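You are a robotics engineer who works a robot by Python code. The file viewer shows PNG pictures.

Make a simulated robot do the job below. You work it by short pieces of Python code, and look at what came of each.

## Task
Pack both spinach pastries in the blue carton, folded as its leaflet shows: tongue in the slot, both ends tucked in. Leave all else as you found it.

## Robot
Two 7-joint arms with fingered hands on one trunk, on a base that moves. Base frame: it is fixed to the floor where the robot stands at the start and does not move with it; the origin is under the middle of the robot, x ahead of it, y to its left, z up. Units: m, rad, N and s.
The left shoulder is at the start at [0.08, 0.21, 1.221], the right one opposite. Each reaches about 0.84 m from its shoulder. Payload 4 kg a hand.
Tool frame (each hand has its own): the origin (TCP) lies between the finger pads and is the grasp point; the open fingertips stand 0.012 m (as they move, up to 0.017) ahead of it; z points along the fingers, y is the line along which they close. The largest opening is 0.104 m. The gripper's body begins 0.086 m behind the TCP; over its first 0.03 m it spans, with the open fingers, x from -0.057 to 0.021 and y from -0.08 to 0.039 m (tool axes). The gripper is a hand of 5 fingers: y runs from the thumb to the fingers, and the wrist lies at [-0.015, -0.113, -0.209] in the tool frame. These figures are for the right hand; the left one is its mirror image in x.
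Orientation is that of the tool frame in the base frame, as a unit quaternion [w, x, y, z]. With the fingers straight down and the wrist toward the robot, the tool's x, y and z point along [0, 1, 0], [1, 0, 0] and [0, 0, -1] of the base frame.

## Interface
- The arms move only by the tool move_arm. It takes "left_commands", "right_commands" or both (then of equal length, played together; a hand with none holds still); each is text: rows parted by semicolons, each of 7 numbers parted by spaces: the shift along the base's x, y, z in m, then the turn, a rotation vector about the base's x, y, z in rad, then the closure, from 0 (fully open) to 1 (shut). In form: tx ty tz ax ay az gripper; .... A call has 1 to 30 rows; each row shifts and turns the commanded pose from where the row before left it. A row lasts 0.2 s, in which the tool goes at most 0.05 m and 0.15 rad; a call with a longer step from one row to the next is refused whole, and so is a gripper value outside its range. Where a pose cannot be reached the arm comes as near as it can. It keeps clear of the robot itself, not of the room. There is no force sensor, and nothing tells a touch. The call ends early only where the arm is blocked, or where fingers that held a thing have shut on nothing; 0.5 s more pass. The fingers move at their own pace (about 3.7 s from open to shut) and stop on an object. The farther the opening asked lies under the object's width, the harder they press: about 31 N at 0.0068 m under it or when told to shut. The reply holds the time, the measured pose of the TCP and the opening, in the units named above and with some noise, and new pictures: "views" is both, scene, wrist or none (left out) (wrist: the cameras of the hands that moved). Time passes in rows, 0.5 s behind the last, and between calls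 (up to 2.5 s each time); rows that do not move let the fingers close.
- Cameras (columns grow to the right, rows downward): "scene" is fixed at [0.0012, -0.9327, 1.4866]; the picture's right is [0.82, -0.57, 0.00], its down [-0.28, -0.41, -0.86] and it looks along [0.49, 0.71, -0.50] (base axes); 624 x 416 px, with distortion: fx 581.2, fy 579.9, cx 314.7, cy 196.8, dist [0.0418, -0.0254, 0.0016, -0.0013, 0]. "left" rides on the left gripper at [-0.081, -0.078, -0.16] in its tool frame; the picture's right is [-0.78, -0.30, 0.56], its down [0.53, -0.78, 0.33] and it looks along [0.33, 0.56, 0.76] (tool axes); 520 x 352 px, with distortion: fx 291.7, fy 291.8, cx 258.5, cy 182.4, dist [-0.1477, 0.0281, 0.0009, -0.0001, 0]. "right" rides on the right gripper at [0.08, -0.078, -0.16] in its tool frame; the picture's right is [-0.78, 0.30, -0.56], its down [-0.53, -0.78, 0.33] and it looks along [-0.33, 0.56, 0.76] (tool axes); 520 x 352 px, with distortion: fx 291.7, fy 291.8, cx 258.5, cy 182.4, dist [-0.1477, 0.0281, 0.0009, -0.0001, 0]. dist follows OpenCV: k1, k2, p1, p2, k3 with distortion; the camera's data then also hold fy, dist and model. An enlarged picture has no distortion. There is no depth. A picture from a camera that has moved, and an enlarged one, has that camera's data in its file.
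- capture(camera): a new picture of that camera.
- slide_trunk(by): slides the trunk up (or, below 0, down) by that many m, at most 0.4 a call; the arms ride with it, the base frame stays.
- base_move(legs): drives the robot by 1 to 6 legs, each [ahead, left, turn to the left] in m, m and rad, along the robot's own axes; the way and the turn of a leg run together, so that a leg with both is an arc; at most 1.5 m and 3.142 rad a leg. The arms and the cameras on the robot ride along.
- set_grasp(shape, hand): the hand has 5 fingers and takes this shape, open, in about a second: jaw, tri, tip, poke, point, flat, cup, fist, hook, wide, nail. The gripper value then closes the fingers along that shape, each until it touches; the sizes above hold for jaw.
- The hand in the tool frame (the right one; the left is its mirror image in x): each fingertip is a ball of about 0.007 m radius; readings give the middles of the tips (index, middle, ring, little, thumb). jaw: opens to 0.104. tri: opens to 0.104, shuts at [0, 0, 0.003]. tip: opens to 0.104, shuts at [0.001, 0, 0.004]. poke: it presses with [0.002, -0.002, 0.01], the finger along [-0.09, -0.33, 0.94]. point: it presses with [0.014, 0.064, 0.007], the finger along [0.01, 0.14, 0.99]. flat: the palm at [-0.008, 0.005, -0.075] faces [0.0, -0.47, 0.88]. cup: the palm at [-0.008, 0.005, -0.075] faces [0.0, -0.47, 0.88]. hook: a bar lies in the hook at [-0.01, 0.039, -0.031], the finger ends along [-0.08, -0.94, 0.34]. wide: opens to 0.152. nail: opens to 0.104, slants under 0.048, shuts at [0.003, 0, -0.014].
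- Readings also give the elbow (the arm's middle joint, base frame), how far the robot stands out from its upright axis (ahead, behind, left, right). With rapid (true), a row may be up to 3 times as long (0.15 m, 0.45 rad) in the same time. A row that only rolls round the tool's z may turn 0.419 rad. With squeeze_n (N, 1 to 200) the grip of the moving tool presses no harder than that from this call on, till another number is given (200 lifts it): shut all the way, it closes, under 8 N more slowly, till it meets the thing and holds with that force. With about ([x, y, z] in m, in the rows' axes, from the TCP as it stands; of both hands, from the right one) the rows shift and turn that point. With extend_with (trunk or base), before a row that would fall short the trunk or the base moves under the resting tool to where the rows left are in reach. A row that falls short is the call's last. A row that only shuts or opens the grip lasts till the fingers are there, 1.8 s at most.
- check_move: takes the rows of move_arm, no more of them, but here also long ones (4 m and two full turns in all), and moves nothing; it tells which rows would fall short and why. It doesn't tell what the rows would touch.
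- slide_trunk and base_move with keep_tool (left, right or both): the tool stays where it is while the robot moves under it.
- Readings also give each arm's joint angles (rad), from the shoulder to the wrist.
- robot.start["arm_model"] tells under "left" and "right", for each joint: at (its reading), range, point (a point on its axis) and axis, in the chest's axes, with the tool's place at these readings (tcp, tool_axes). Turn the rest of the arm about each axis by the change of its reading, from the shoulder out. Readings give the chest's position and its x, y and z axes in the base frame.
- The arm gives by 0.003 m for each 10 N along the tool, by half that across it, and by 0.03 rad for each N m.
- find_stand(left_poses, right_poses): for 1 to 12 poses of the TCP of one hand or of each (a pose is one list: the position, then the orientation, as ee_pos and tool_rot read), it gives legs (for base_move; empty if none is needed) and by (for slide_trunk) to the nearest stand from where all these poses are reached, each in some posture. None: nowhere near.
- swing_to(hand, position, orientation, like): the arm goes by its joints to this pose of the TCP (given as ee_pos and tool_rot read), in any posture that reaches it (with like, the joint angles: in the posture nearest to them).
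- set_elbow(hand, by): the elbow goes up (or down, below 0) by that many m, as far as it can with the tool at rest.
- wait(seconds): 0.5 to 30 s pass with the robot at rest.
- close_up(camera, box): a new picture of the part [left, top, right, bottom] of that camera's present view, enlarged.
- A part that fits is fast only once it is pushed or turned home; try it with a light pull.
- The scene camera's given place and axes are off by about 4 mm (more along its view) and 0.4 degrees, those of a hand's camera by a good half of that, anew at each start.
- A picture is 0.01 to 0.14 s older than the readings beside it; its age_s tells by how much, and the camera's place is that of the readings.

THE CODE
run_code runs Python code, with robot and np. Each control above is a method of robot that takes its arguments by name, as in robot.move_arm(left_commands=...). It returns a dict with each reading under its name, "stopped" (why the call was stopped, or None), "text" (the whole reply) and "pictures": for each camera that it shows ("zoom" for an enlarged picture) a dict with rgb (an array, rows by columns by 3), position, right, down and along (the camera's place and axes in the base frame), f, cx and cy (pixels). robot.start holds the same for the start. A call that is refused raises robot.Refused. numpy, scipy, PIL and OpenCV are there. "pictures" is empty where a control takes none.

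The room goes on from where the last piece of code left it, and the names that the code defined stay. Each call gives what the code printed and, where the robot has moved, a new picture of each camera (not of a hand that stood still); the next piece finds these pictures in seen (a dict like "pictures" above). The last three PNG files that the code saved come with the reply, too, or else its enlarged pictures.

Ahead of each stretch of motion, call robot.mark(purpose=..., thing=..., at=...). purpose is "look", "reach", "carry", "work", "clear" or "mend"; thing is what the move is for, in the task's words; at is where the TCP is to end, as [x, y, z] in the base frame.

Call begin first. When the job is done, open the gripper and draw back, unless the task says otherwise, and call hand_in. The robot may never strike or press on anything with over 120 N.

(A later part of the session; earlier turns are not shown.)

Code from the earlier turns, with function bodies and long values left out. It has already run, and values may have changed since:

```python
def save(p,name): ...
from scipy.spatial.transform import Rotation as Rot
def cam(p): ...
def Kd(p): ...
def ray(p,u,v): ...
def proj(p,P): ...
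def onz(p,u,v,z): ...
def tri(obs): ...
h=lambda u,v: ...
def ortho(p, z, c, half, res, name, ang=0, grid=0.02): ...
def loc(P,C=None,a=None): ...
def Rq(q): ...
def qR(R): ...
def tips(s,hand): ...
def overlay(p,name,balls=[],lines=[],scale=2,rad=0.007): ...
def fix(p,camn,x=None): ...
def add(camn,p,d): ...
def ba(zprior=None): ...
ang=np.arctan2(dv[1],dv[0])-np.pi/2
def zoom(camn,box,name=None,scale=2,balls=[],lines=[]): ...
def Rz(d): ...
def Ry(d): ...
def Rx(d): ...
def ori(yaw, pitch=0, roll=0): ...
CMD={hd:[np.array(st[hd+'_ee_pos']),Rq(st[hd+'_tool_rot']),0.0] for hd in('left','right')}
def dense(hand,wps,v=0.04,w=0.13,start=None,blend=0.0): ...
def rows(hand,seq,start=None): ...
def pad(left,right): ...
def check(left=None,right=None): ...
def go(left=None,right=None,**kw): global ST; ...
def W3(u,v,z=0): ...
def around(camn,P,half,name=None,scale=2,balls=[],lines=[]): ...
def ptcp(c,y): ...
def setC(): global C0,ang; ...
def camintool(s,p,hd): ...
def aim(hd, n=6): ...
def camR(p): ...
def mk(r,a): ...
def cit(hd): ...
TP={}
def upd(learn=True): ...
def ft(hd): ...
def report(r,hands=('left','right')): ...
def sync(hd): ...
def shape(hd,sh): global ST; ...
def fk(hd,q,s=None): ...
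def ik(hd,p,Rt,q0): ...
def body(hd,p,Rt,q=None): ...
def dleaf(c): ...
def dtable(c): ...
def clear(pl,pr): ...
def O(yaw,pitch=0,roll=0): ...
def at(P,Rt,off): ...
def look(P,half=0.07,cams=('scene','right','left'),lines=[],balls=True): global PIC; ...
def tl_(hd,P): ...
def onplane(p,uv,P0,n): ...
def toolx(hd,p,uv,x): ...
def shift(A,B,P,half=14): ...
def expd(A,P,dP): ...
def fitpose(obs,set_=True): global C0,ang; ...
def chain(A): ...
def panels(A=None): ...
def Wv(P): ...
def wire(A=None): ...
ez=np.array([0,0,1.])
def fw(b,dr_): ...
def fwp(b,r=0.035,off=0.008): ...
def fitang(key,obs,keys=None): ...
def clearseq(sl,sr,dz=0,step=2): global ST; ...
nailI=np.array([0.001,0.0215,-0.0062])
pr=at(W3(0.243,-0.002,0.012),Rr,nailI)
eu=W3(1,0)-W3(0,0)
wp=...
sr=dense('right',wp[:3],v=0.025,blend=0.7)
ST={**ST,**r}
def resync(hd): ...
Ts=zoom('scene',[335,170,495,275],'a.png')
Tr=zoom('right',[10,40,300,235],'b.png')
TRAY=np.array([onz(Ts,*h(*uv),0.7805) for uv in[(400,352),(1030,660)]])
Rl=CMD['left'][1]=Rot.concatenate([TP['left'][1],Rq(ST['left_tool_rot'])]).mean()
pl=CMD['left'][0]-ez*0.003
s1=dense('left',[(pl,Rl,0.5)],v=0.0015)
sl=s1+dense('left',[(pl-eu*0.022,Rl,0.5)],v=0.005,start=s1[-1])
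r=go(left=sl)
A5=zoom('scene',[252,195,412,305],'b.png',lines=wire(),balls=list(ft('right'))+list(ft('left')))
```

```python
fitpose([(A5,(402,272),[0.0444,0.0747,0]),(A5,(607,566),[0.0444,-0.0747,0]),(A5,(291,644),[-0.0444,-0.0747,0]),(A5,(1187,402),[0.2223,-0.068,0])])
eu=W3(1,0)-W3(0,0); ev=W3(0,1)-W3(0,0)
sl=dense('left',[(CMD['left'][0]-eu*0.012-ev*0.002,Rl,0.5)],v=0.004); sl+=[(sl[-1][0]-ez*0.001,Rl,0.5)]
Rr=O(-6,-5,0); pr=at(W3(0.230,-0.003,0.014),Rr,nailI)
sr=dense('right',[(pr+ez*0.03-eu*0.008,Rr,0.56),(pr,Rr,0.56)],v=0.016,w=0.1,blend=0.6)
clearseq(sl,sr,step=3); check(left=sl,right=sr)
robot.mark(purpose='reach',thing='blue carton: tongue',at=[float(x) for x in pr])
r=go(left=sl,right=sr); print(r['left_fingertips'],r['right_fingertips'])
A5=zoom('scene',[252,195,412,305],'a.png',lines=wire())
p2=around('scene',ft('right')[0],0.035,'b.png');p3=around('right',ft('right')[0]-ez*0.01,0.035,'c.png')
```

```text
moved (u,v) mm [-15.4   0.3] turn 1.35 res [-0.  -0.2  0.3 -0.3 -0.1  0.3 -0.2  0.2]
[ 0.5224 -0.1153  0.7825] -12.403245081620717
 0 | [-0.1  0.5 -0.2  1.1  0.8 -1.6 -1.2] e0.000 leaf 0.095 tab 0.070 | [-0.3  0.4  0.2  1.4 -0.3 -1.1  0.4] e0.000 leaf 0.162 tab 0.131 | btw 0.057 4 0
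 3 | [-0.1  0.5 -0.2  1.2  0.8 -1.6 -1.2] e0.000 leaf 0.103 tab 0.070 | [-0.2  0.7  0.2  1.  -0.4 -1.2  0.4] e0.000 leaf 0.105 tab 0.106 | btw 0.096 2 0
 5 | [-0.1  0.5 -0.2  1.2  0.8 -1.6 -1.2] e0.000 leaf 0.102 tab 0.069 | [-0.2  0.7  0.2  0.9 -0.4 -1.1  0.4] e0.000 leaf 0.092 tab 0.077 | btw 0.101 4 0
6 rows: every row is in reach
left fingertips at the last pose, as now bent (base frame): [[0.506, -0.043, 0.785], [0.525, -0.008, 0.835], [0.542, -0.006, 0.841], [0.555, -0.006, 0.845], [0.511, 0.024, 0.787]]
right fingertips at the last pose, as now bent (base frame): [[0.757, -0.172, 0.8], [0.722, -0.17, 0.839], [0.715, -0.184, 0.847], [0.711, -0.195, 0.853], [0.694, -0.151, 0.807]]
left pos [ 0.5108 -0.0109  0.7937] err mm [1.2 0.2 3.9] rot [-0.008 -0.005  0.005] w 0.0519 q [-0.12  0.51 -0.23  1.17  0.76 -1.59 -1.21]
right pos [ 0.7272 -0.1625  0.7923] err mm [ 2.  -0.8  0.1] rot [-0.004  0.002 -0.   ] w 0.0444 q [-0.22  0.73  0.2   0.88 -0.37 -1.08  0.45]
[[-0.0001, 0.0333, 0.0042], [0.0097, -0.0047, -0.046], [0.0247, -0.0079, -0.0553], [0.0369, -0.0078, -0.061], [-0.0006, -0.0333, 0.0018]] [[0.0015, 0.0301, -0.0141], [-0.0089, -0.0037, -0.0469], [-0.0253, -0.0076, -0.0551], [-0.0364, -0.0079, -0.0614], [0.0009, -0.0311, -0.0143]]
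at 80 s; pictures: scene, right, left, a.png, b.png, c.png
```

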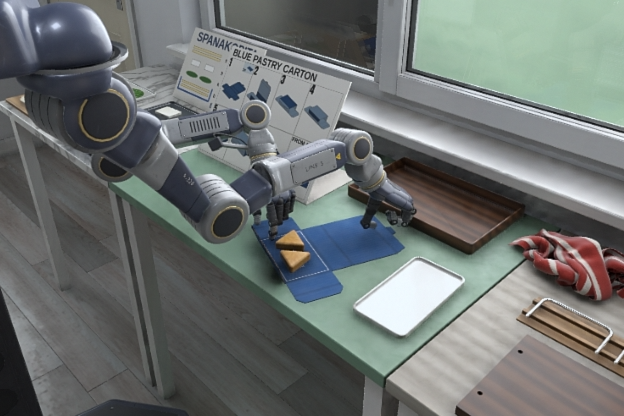

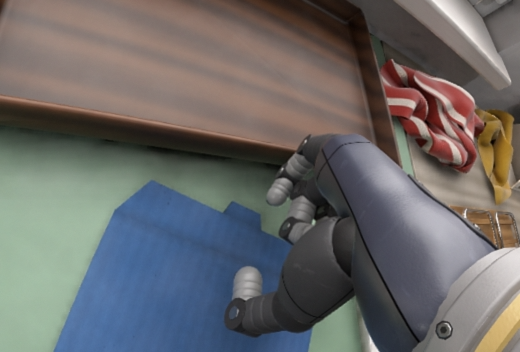

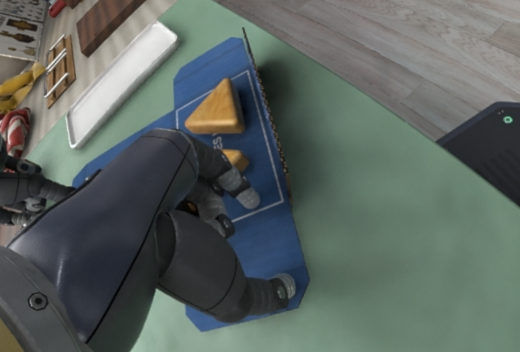

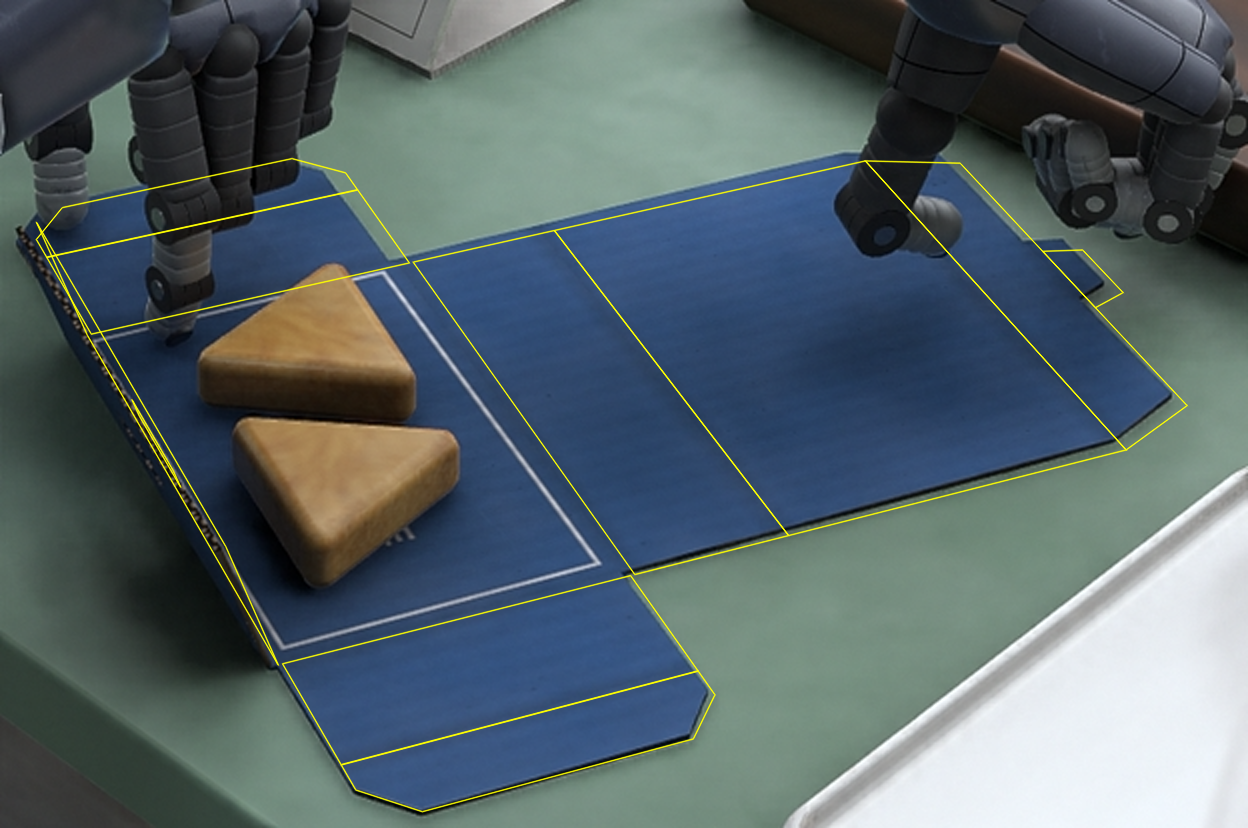

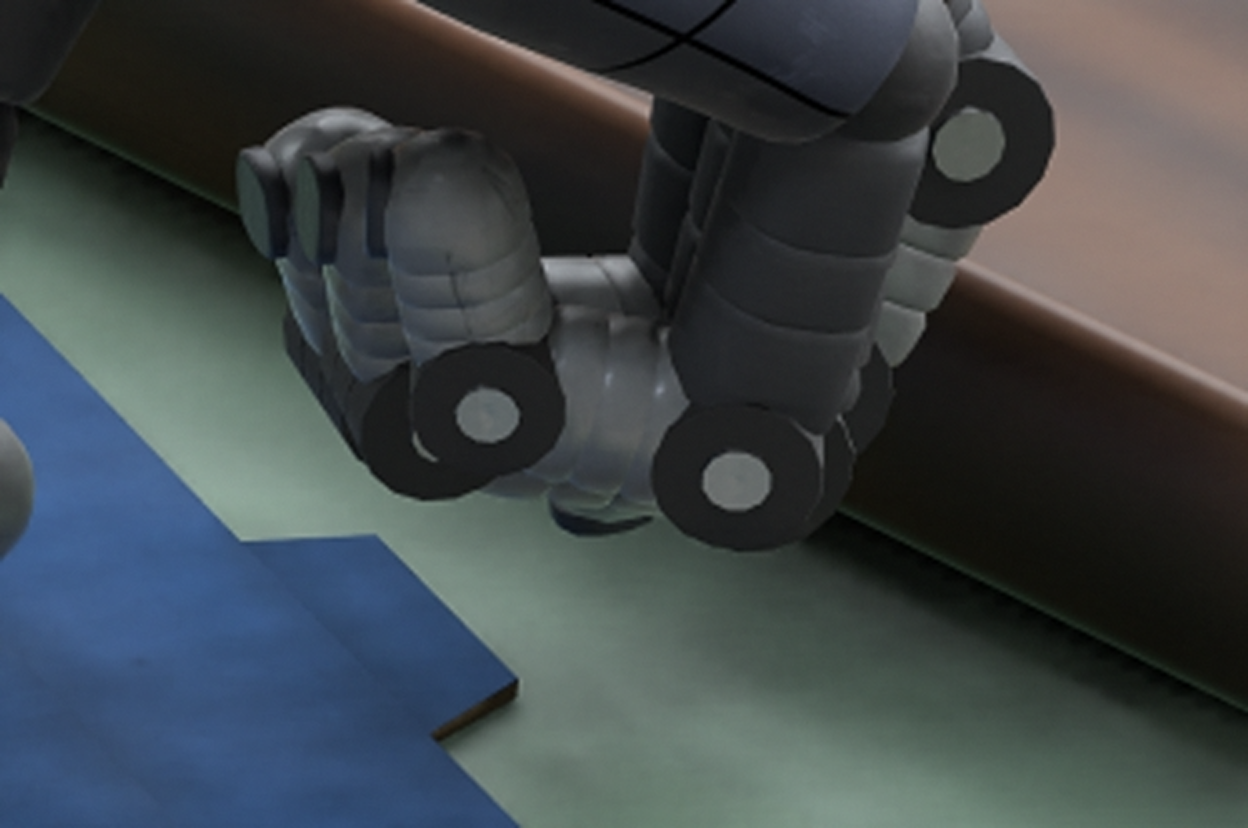

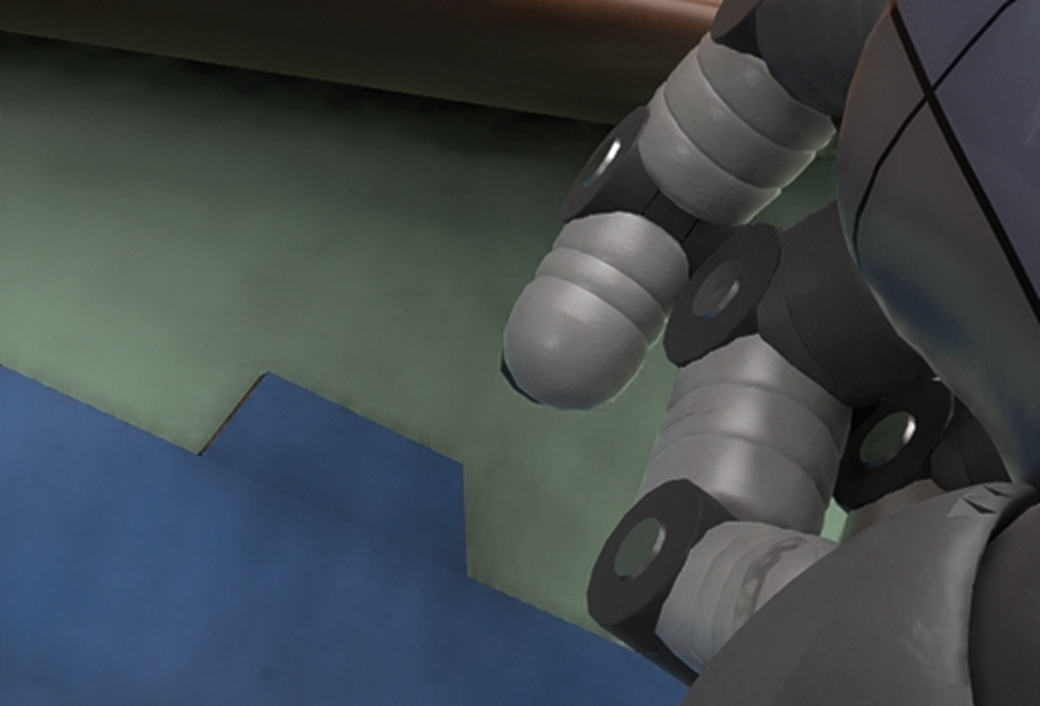

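```python
fitpose([(A5,(384,273),[0.0444,0.0747,0]),(A5,(599,563),[0.0444,-0.0747,0]),(A5,(284,647),[-0.0444,-0.0747,0]),(A5,(1170,394),[0.2223,-0.068,0])])
eu=W3(1,0)-W3(0,0); ev=W3(0,1)-W3(0,0)
print('tray',loc(TRAY)); print('left',loc(ft('left')[[0,4]]))
for n,a,b in[('tongueL',(377,535),(268,373)),('tongueR',(518,680),(463,465)),('nail',(549,500),(535,402))]:
    X,e=tri([(p2,*h(*a)),(p3,*h(*b))]); print(n,loc(X),e,CMD['right'][1].inv().apply(X-CMD['right'][0]))
print('nail',toolx('right',p2,(549,500),0.001),'PIP',toolx('right',p2,(969,146),-0.003))
P=onplane(p2,(969,146),TP['right'][0]+Rr.apply([-0.003,0,0]),Rr.apply([1,0,0])); print(loc(P))
nT=Rz(90).apply(TRAY[1]-TRAY[0]); nT/=np.linalg.norm(nT); print(nT,'tray top',loc(onplane(p2,(1100,345),TRAY[0],nT)),'PIP gap',(TRAY[0]-P-Rr.apply([0.016,0,0]))@nT-0.007)
```

```text
moved (u,v) mm [-3.5  0.6] turn 1.21 res [-0.1 -0.2  0.   0.  -0.   0.1  0.   0. ]
[ 0.5191 -0.1139  0.7825] -11.195129842872493
tray [[ 0.2524  0.0626 -0.002 ]
 [ 0.3295 -0.1367 -0.002 ]]
left [[-0.0245  0.0664  0.0069]
 [-0.0334  0.1324  0.0097]]
tongueL [0.2348 0.0121 0.0002] [0.0006, 0.0006] [0.0216 0.0216 0.0076]
tongueR [ 0.2348 -0.012   0.0002] [0.0007, 0.0007] [-0.0022  0.0245  0.0074]
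nail [ 0.2376 -0.0095  0.0161] [0.0005, 0.0005] [ 0.0006  0.0257 -0.0086]
nail [ 0.001   0.0233 -0.0078] PIP [-0.003   0.054  -0.0423]
[ 0.2702 -0.0174  0.0473]
[0.985  0.1728 0.    ] tray top [ 0.2841 -0.0194  0.0253] PIP gap -0.0023421626033022355
at 80 s; pictures: none, as the robot has not moved
```

```python
nc=np.array([0.001,0.0287,-0.0072])
Rr=O(0,-7,0)*Rz(24)
print(Rot.from_euler('z',-ang).apply(Rr.apply([0,1,0])))
pr=at(W3(0.2405,-0.006,-0.0035),Rr,nc)
print('gap',[(TRAY[0]-pr-Rr.apply(q))@nT for q in([0.013,0.061,-0.042],[0.013,0.058,-0.036],[0.009,0.05,-0.019])])
s1=dense('right',[(pr+ez*0.008,Rr,0.56)],v=0.004,w=0.08); sr=s1+dense('right',[(pr,Rr,0.56)],v=0.003,start=s1[-1])
clearseq(None,sr,step=5); check(right=sr)
robot.mark(purpose='reach',thing='blue carton: tongue',at=[float(x) for x in pr])
r=go(right=sr); print(r['right_fingertips'])
p2=around('scene',W3(0.228,0,0.005),0.03,'b.png');p3=around('right',W3(0.24,0,0.005),0.035,'c.png')
```

```text
[ 0.9067 -0.4067 -0.1113]
gap [np.float64(0.0008396947049640112), np.float64(0.0036185268862558057), np.float64(0.01396672649719494)]
 0 | [-0.1  0.5 -0.2  1.2  0.8 -1.6 -1.2] e0.000 leaf 0.102 tab 0.069 | [-0.2  0.8  0.2  0.8 -0.4 -1.1  0.6] e0.000 leaf 0.081 tab 0.075 | btw 0.101 8 15
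 5 | [-0.1  0.5 -0.2  1.2  0.8 -1.6 -1.2] e0.000 leaf 0.102 tab 0.069 | [-0.3  0.9  0.2  0.6 -0.6 -1.1  0.9] e0.000 leaf 0.056 tab 0.064 | btw 0.088 9 16
 6 | [-0.1  0.5 -0.2  1.2  0.8 -1.6 -1.2] e0.000 leaf 0.102 tab 0.069 | [-0.3  0.9  0.2  0.6 -0.6 -1.1  0.9] e0.000 leaf 0.056 tab 0.061 | btw 0.087 9 16
7 rows: every row is in reach
right fingertips at the last pose, as now bent (base frame): [[0.756, -0.167, 0.785], [0.726, -0.156, 0.822], [0.716, -0.168, 0.831], [0.709, -0.176, 0.839], [0.706, -0.132, 0.792]]
right pos [ 0.7296 -0.1506  0.7765] err mm [0.5 0.  1.4] rot [-0.007 -0.006 -0.004] w 0.044 q [-0.27  0.85  0.18  0.63 -0.58 -1.14  0.9 ]
[[0.0009, 0.0294, -0.015], [-0.0089, -0.0037, -0.0469], [-0.0253, -0.0076, -0.0551], [-0.0364, -0.0079, -0.0614], [0.0009, -0.0311, -0.0143]]
at 82 s; pictures: scene, right, b.png, c.png
```

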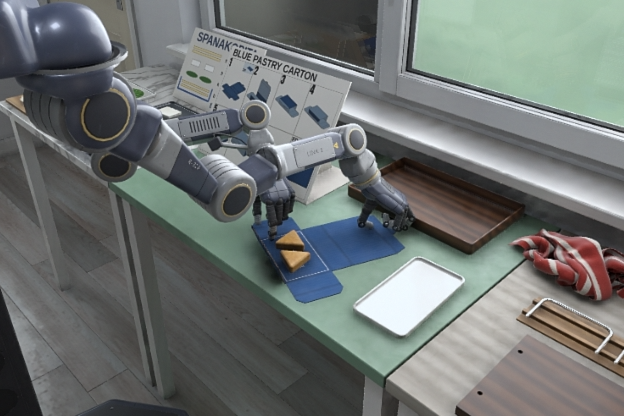

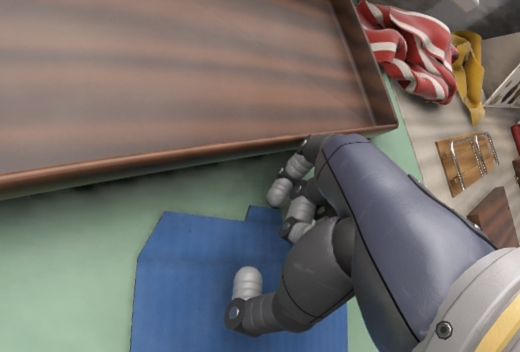

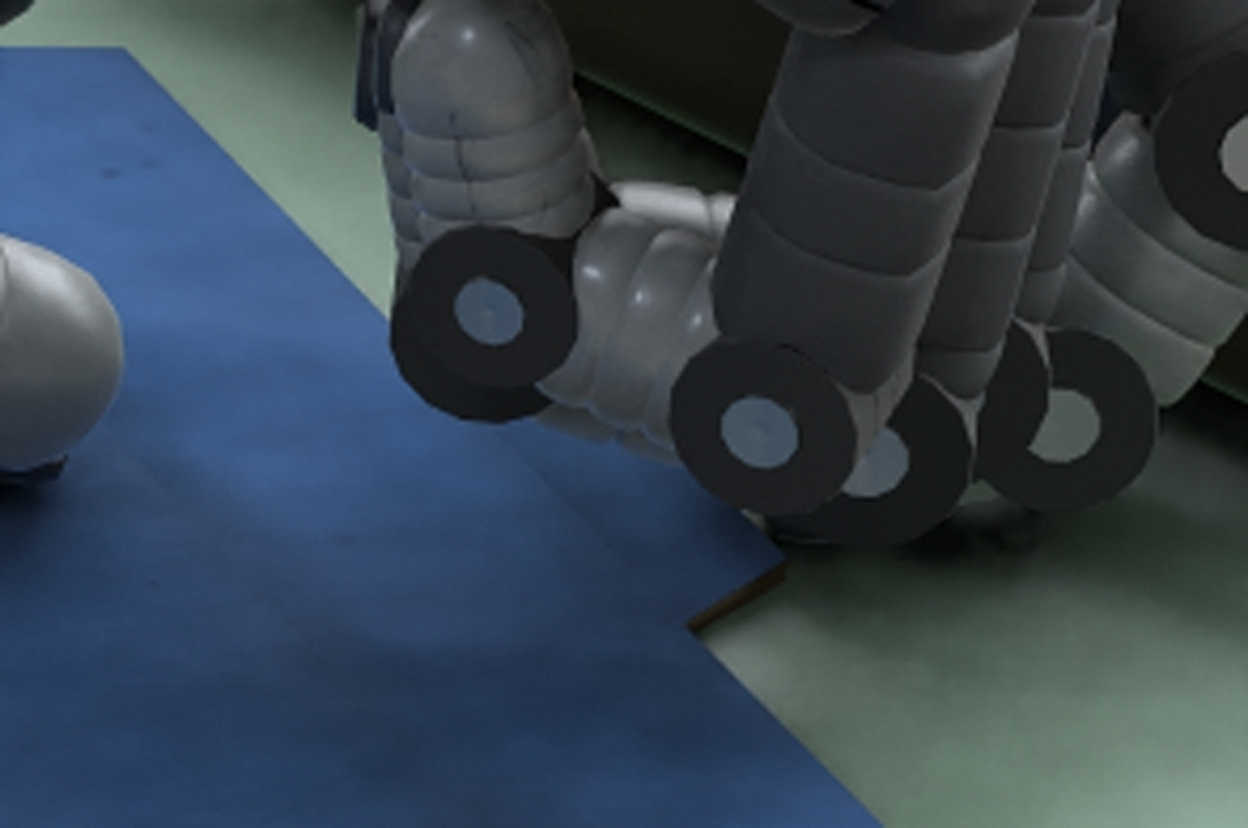

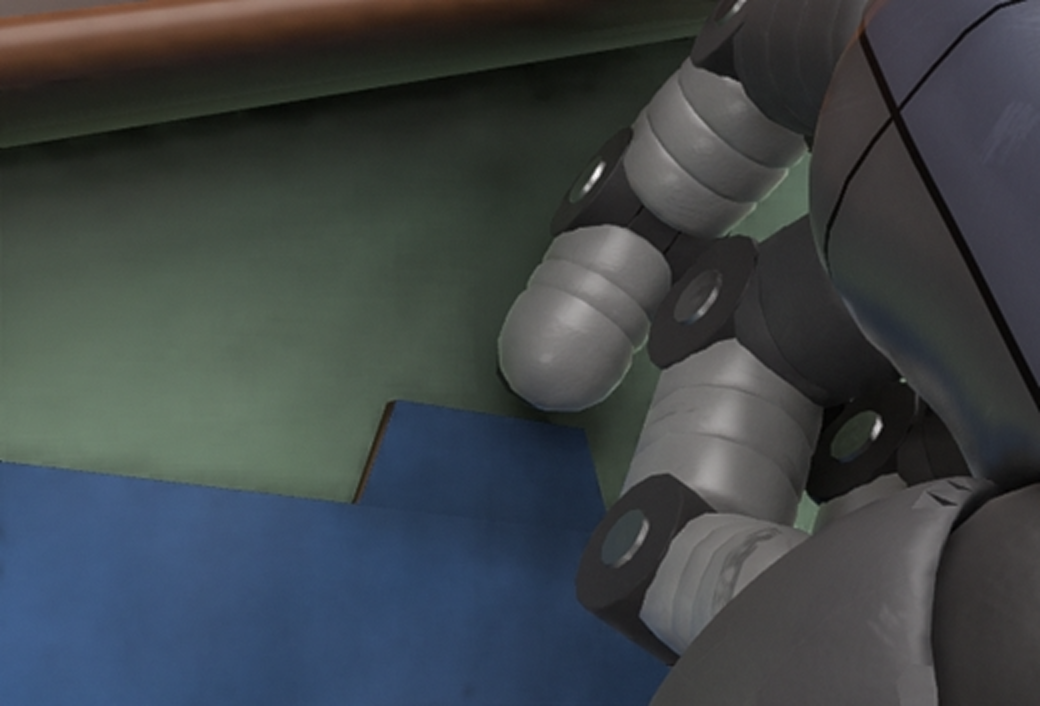

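```python
p0=CMD['right'][0].copy()
def tg(b,extra,dz):
    b=np.radians(b); return (p0-eu*(extra+0.011*(1-np.cos(b)))+ez*(dz+0.011*np.sin(b)),Rr,0.56)
sr=[tg(0,.0015,0),tg(0,.003,0),tg(0,.0042,0),tg(6,.0047,.0004),tg(16,.005,.0008),tg(28,.0052,.001),tg(40,.0052,.001)]
robot.mark(purpose='work',thing='blue carton: crease the tongue',at=[float(x) for x in sr[-1][0]])
r=go(right=sr); print(r['right_fingertips'][0])
A6=zoom('scene',[252,195,412,305],'a.png',lines=wire())
p2=around('scene',W3(0.228,0,0.005),0.03,'b.png');p3=around('right',W3(0.23,0,0.005),0.03,'c.png')
```

```text
right pos [ 0.7236 -0.1515  0.7839] err mm [ 2.  -2.3  0.7] rot [-0.003 -0.001 -0.002] w 0.046 q [-0.28  0.82  0.18  0.71 -0.57 -1.18  0.87]
[0.0016, 0.0329, -0.0141]
at 83 s; pictures: scene, right, a.png, b.png, c.png
```

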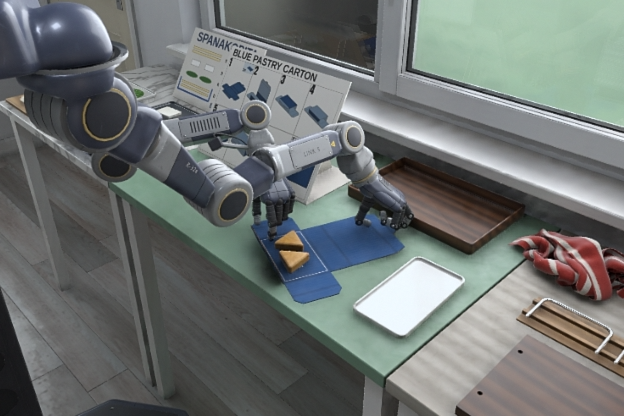

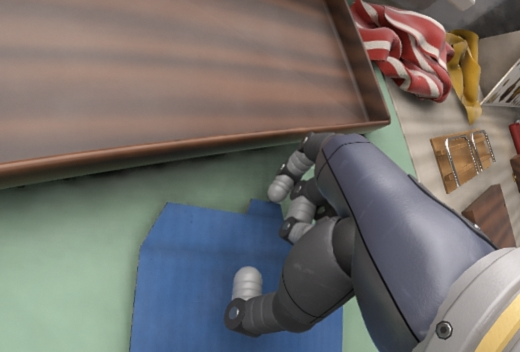

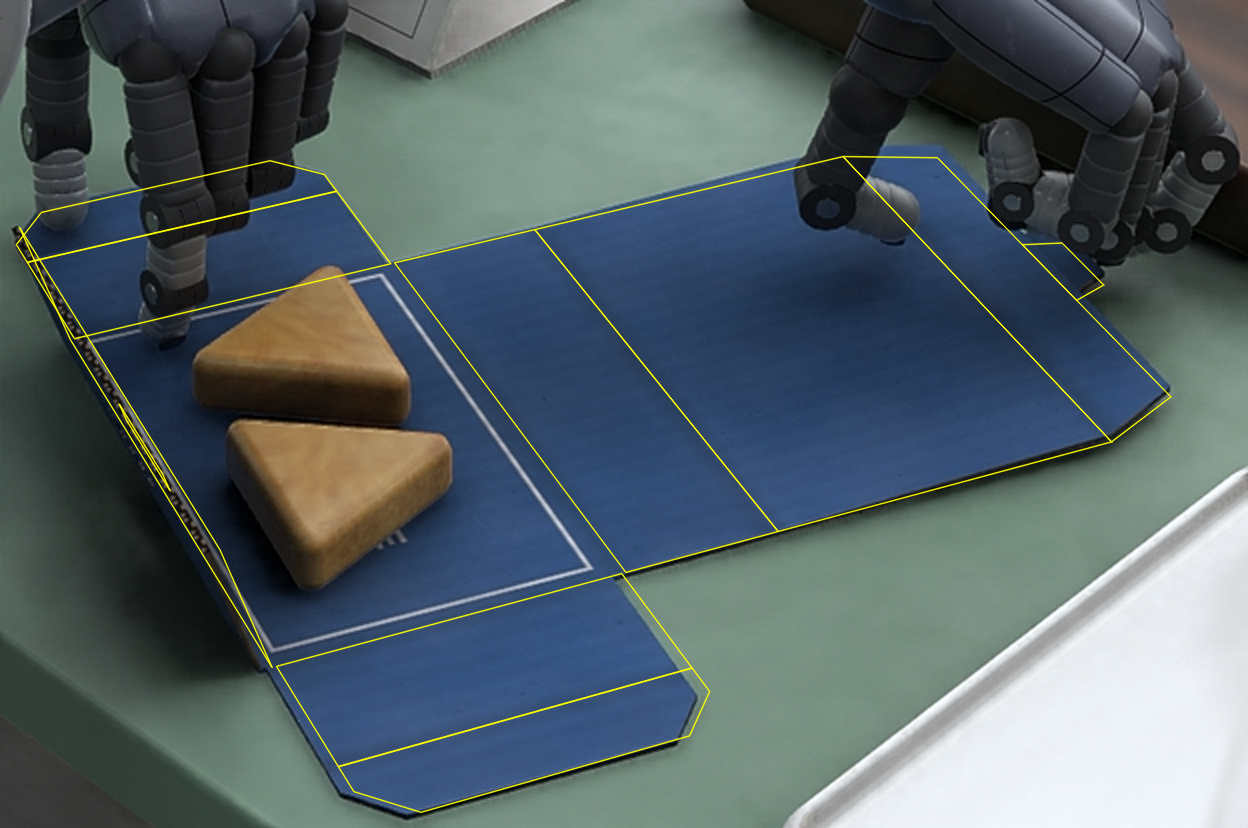

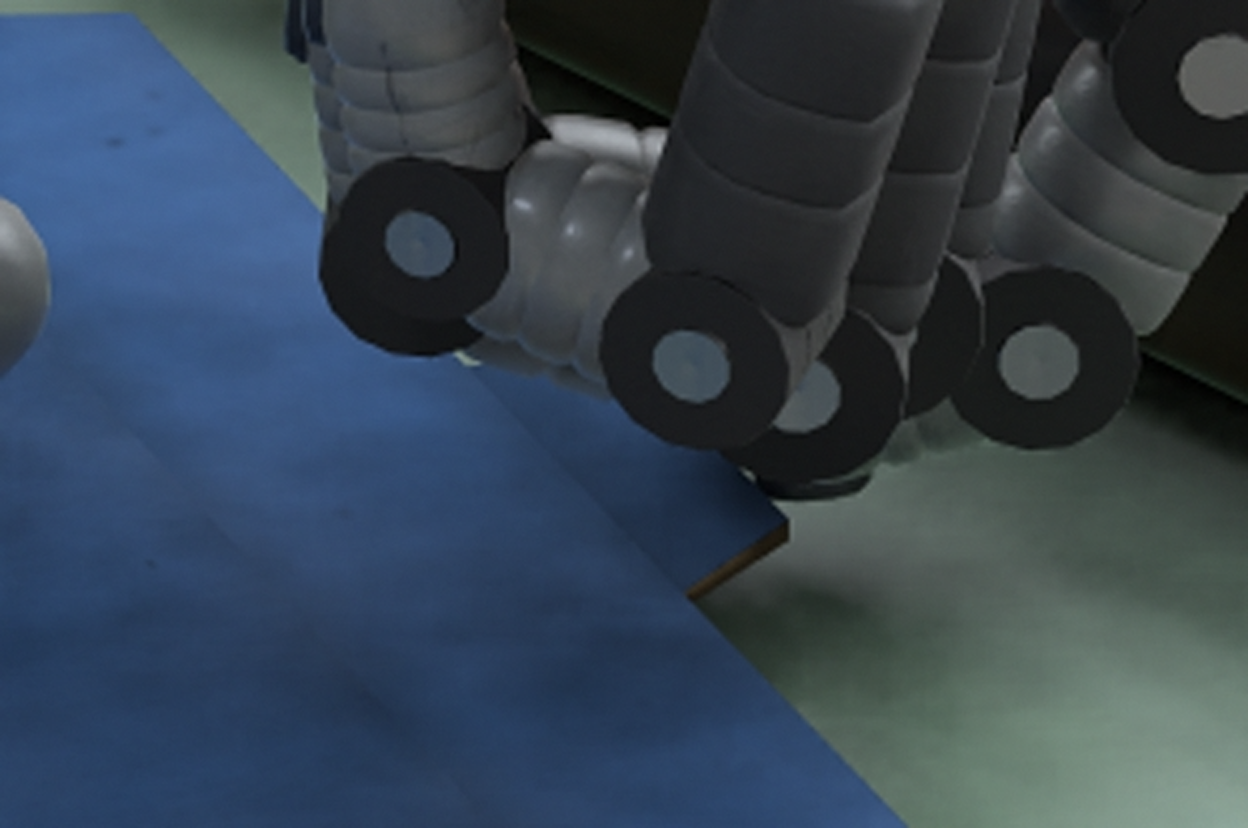

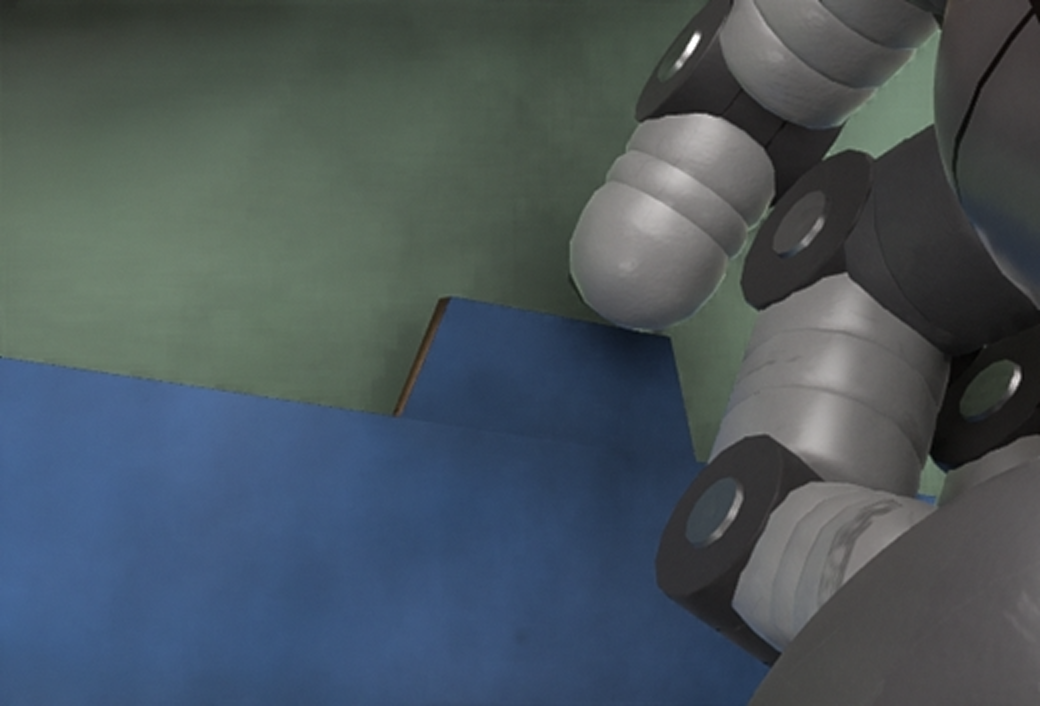

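```python
fitpose([(A6,(382,276),[0.0444,0.0747,0]),(A6,(591,567),[0.0444,-0.0747,0]),(A6,(274,650),[-0.0444,-0.0747,0])])
eu=W3(1,0)-W3(0,0); ev=W3(0,1)-W3(0,0)
ne=np.array([-0.0008,0.0246,-0.0075])
N0=CMD['right'][0]+Rr.apply(ne); print(loc(N0)); Rr0=Rr
def rv(d): return Rot.from_rotvec(-ev*np.radians(d))   # + = pitch forward
sr=[]
for t in np.linspace(0,1,7)[1:]:
    Rr=rv(18.5*t)*Rr0; sr.append((at(N0+ez*0.0085*t-eu*0.0035*t,Rr,ne),Rr,0.56))
print('thumb',loc(sr[-1][0]+Rr.apply([[0,-0.05,-0.0115],[-0.008,-0.05,-0.0115],[0,-0.03,-0.005]])))
check(right=sr)
robot.mark(purpose='work',thing='blue carton: crease the tongue',at=[float(x) for x in sr[-1][0]])
r=go(right=sr); print(r['right_fingertips'][0])
A6=zoom('scene',[252,195,412,305],'a.png',lines=wire())
p2=around('scene',W3(0.218,-0.02,0.005),0.04,'b.png');p3=around('right',W3(0.225,0,0.01),0.03,'c.png')
```

```text
moved (u,v) mm [-1.9 -0.5] turn -0.65 res [-0.1 -0.3  0.1  0.2 -0.   0. ]
[ 0.5172 -0.1141  0.7825] -11.84566616546898
[ 0.2303 -0.0028  0.0054]
thumb [[0.1592 0.0275 0.0042]
 [0.1561 0.0201 0.0036]
 [0.1785 0.0195 0.0015]]
6 rows: every row is in reach
right fingertips at the last pose, as now bent (base frame): [[0.745, -0.166, 0.804], [0.703, -0.152, 0.829], [0.69, -0.163, 0.835], [0.682, -0.171, 0.841], [0.694, -0.129, 0.792]]
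right pos [ 0.7209 -0.149   0.7849] err mm [0.1 0.  0.3] rot [-0.002 -0.    -0.   ] w 0.0437 q [-0.34  0.57  0.11  0.98 -0.74 -1.    1.11]
[0.0007, 0.0297, -0.0125]
at 85 s; pictures: scene, right, a.png, b.png, c.png
```

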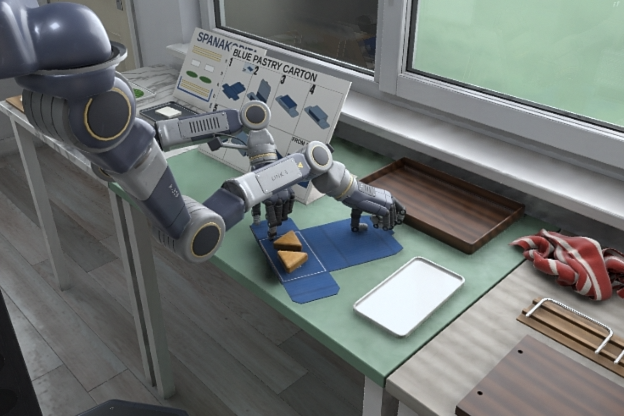

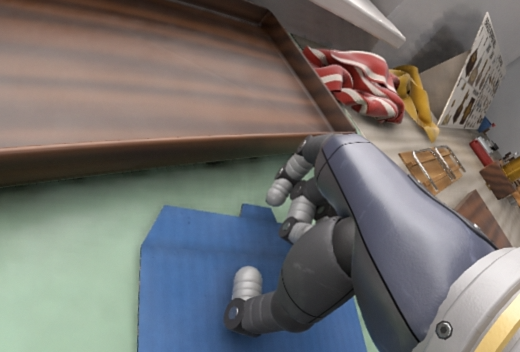

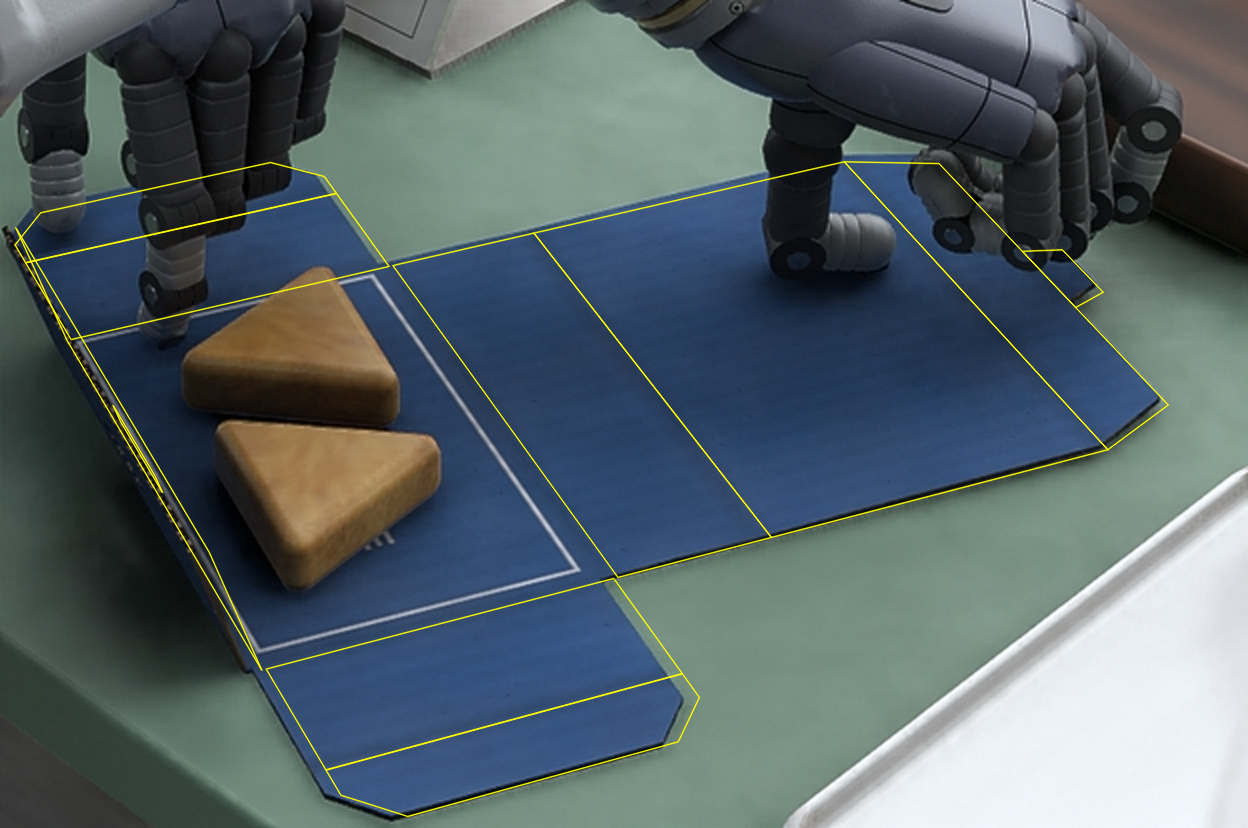

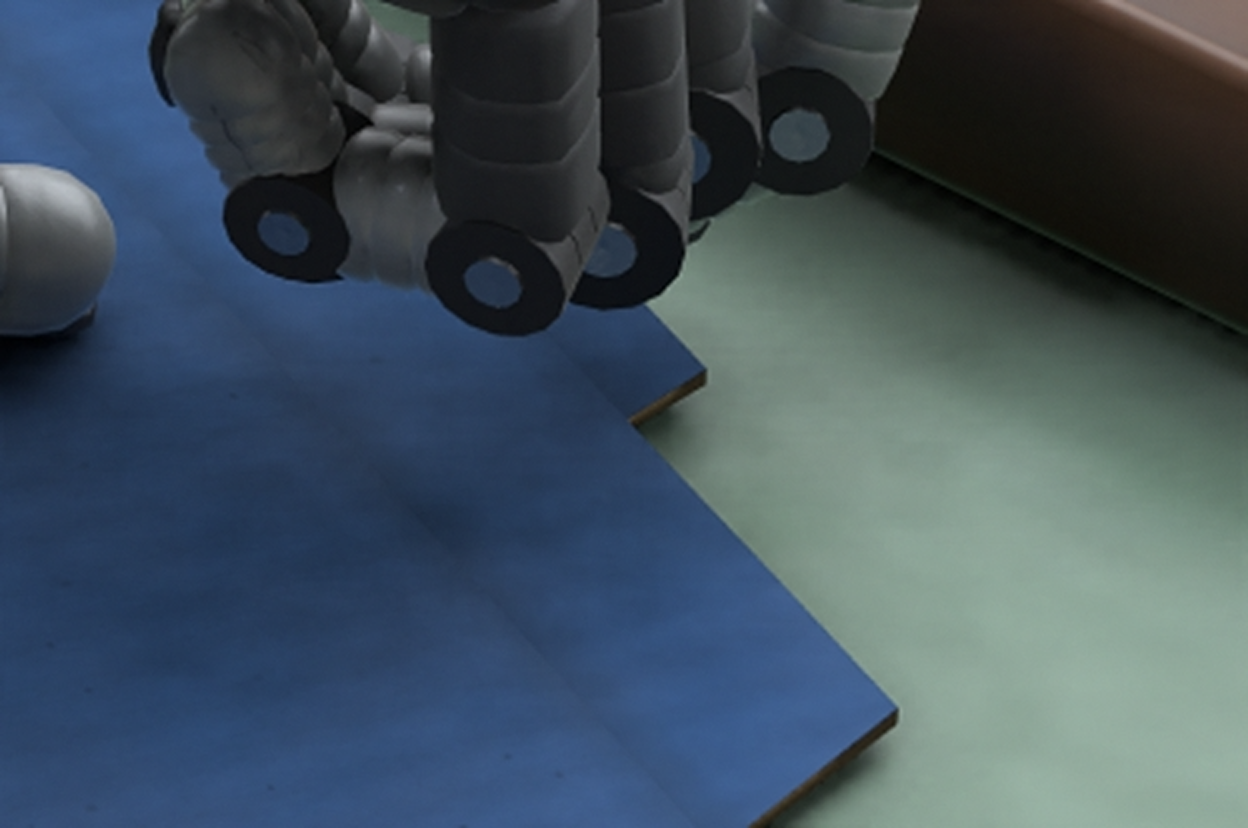

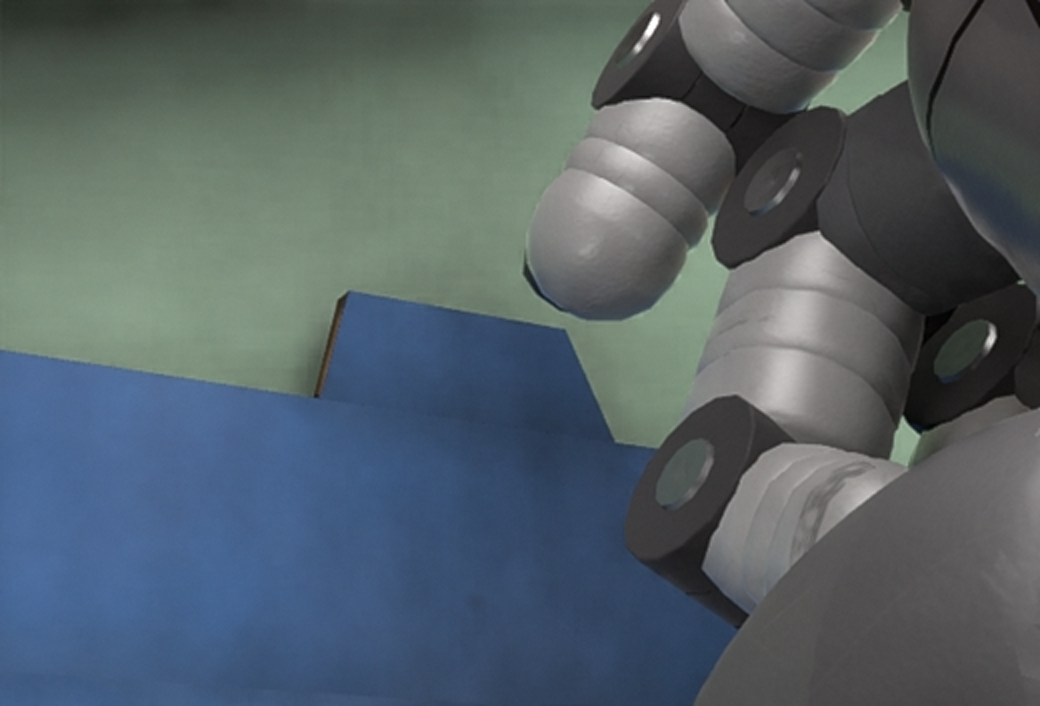

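```python
fitpose([(A6,(373,276),[0.0444,0.0747,0]),(A6,(579,569),[0.0444,-0.0747,0]),(A6,(260,650),[-0.0444,-0.0747,0]),(A6,(1158,399),[0.2223,-0.068,0])])
eu=W3(1,0)-W3(0,0); ev=W3(0,1)-W3(0,0)
Rl=O(-30,0,-25); tipL=np.array([-0.001,0,0.0035])
pl=at(W3(0.003,0.1145,0.007),Rl,tipL)
sl=dense('left',[(CMD['left'][0]+ez*0.018+ev*0.002,None,0.5),(pl+ez*0.02,Rl,0.3),(pl+ez*0.007,Rl,0.3)],v=0.008,w=0.12,blend=0.4)
Rr=O(0,-9,0)*Rz(18)
pr=at(W3(0.2225+0.0075,0.034,-0.004),Rr,nc)
print('gap',[(TRAY[0]-pr-Rr.apply(q))@nT for q in([0.013,0.061,-0.042],[0.013,0.058,-0.036])])
sr=dense('right',[(CMD['right'][0]+ez*0.005,None,0.56),(pr+ez*0.015,Rr,0.56),(pr+ez*0.007,Rr,0.56)],v=0.006,w=0.05)
clearseq(sl,sr,step=3); check(left=sl,right=sr)
robot.mark(purpose='reach',thing='blue carton: hold the left end, nail to the lid flap',at=[float(x) for x in pr])
r=go(left=sl,right=sr); print(r['left_fingertips'],loc(ft('left')[[0,4]]))
A6=zoom('scene',[242,185,412,305],'a.png',lines=wire())
p2=around('left',W3(0,0.11,0),0.06,'b.png',balls=ft('left'),lines=wire());p3=around('right',W3(0.225,0.03,0.005),0.035,'c.png',lines=wire())
```

```text
moved (u,v) mm [-2.7  1.3] turn -0.04 res [-0.4 -0.4  0.2 -0.4  0.5 -0.1 -0.3  0.9]
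[ 0.5148 -0.1123  0.7825] -11.888114890780551
gap [np.float64(-0.0013100782481884612), np.float64(0.001832102639938903)]
 0 | [-0.1  0.5 -0.2  1.2  0.8 -1.6 -1.2] e0.000 leaf 0.106 tab 0.077 | [-0.3  0.6  0.1  1.  -0.7 -1.   1.1] e0.000 leaf 0.063 tab 0.067 | btw 0.042 7 3
 3 | [-0.1  0.5 -0.2  1.2  0.8 -1.6 -1. ] e0.000 leaf 0.107 tab 0.085 | [-0.3  0.7  0.1  0.9 -0.6 -1.1  0.9] e0.000 leaf 0.051 tab 0.074 | btw 0.057 8 16
 6 | [-0.1  0.4 -0.1  1.3  0.7 -1.5 -0.8] e0.000 leaf 0.082 tab 0.080 | [-0.3  0.8  0.2  0.8 -0.5 -1.2  0.8] e0.000 leaf 0.038 tab 0.076 | btw 0.076 8 16
 9 | [-0.1  0.4 -0.1  1.3  0.7 -1.4 -0.5] e0.000 leaf 0.066 tab 0.073 | [-0.3  0.9  0.2  0.6 -0.5 -1.2  0.8] e0.000 leaf 0.028 tab 0.067 | btw 0.080 0 15
11 | [-0.1  0.3 -0.1  1.3  0.7 -1.3 -0.5] e0.000 leaf 0.058 tab 0.059 | [-0.3  0.9  0.2  0.6 -0.5 -1.2  0.8] e0.000 leaf 0.028 tab 0.067 | btw 0.079 0 15
12 rows: every row is in reach
left fingertips at the last pose, as now bent (base frame): [[0.566, -0.022, 0.796], [0.559, 0.025, 0.838], [0.568, 0.04, 0.839], [0.577, 0.051, 0.839], [0.518, 0.023, 0.797]]
right fingertips at the last pose, as now bent (base frame): [[0.749, -0.127, 0.79], [0.72, -0.12, 0.829], [0.711, -0.132, 0.839], [0.705, -0.142, 0.846], [0.698, -0.096, 0.8]]
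left pos [0.5424 0.0029 0.8011] err mm [-0.5  2.   1.9] rot [-0.     0.002 -0.004] w 0.0735 q [-0.12  0.35 -0.05  1.34  0.7  -1.33 -0.47]
right pos [ 0.7208 -0.1123  0.7817] err mm [ 0.1  0.5 -0.9] rot [-0.005  0.001 -0.006] w 0.0437 q [-0.32  0.85  0.17  0.66 -0.52 -1.18  0.83]
[[0.0007, 0.0429, 0.0038], [0.0097, -0.0047, -0.046], [0.0247, -0.0079, -0.0553], [0.0369, -0.0078, -0.061], [-0.0001, -0.0435, 0.0028]] [[ 0.0399  0.096   0.0148]
 [-0.0349  0.1392  0.0162]]
at 88 s; pictures: scene, right, left, a.png, b.png, c.png
```

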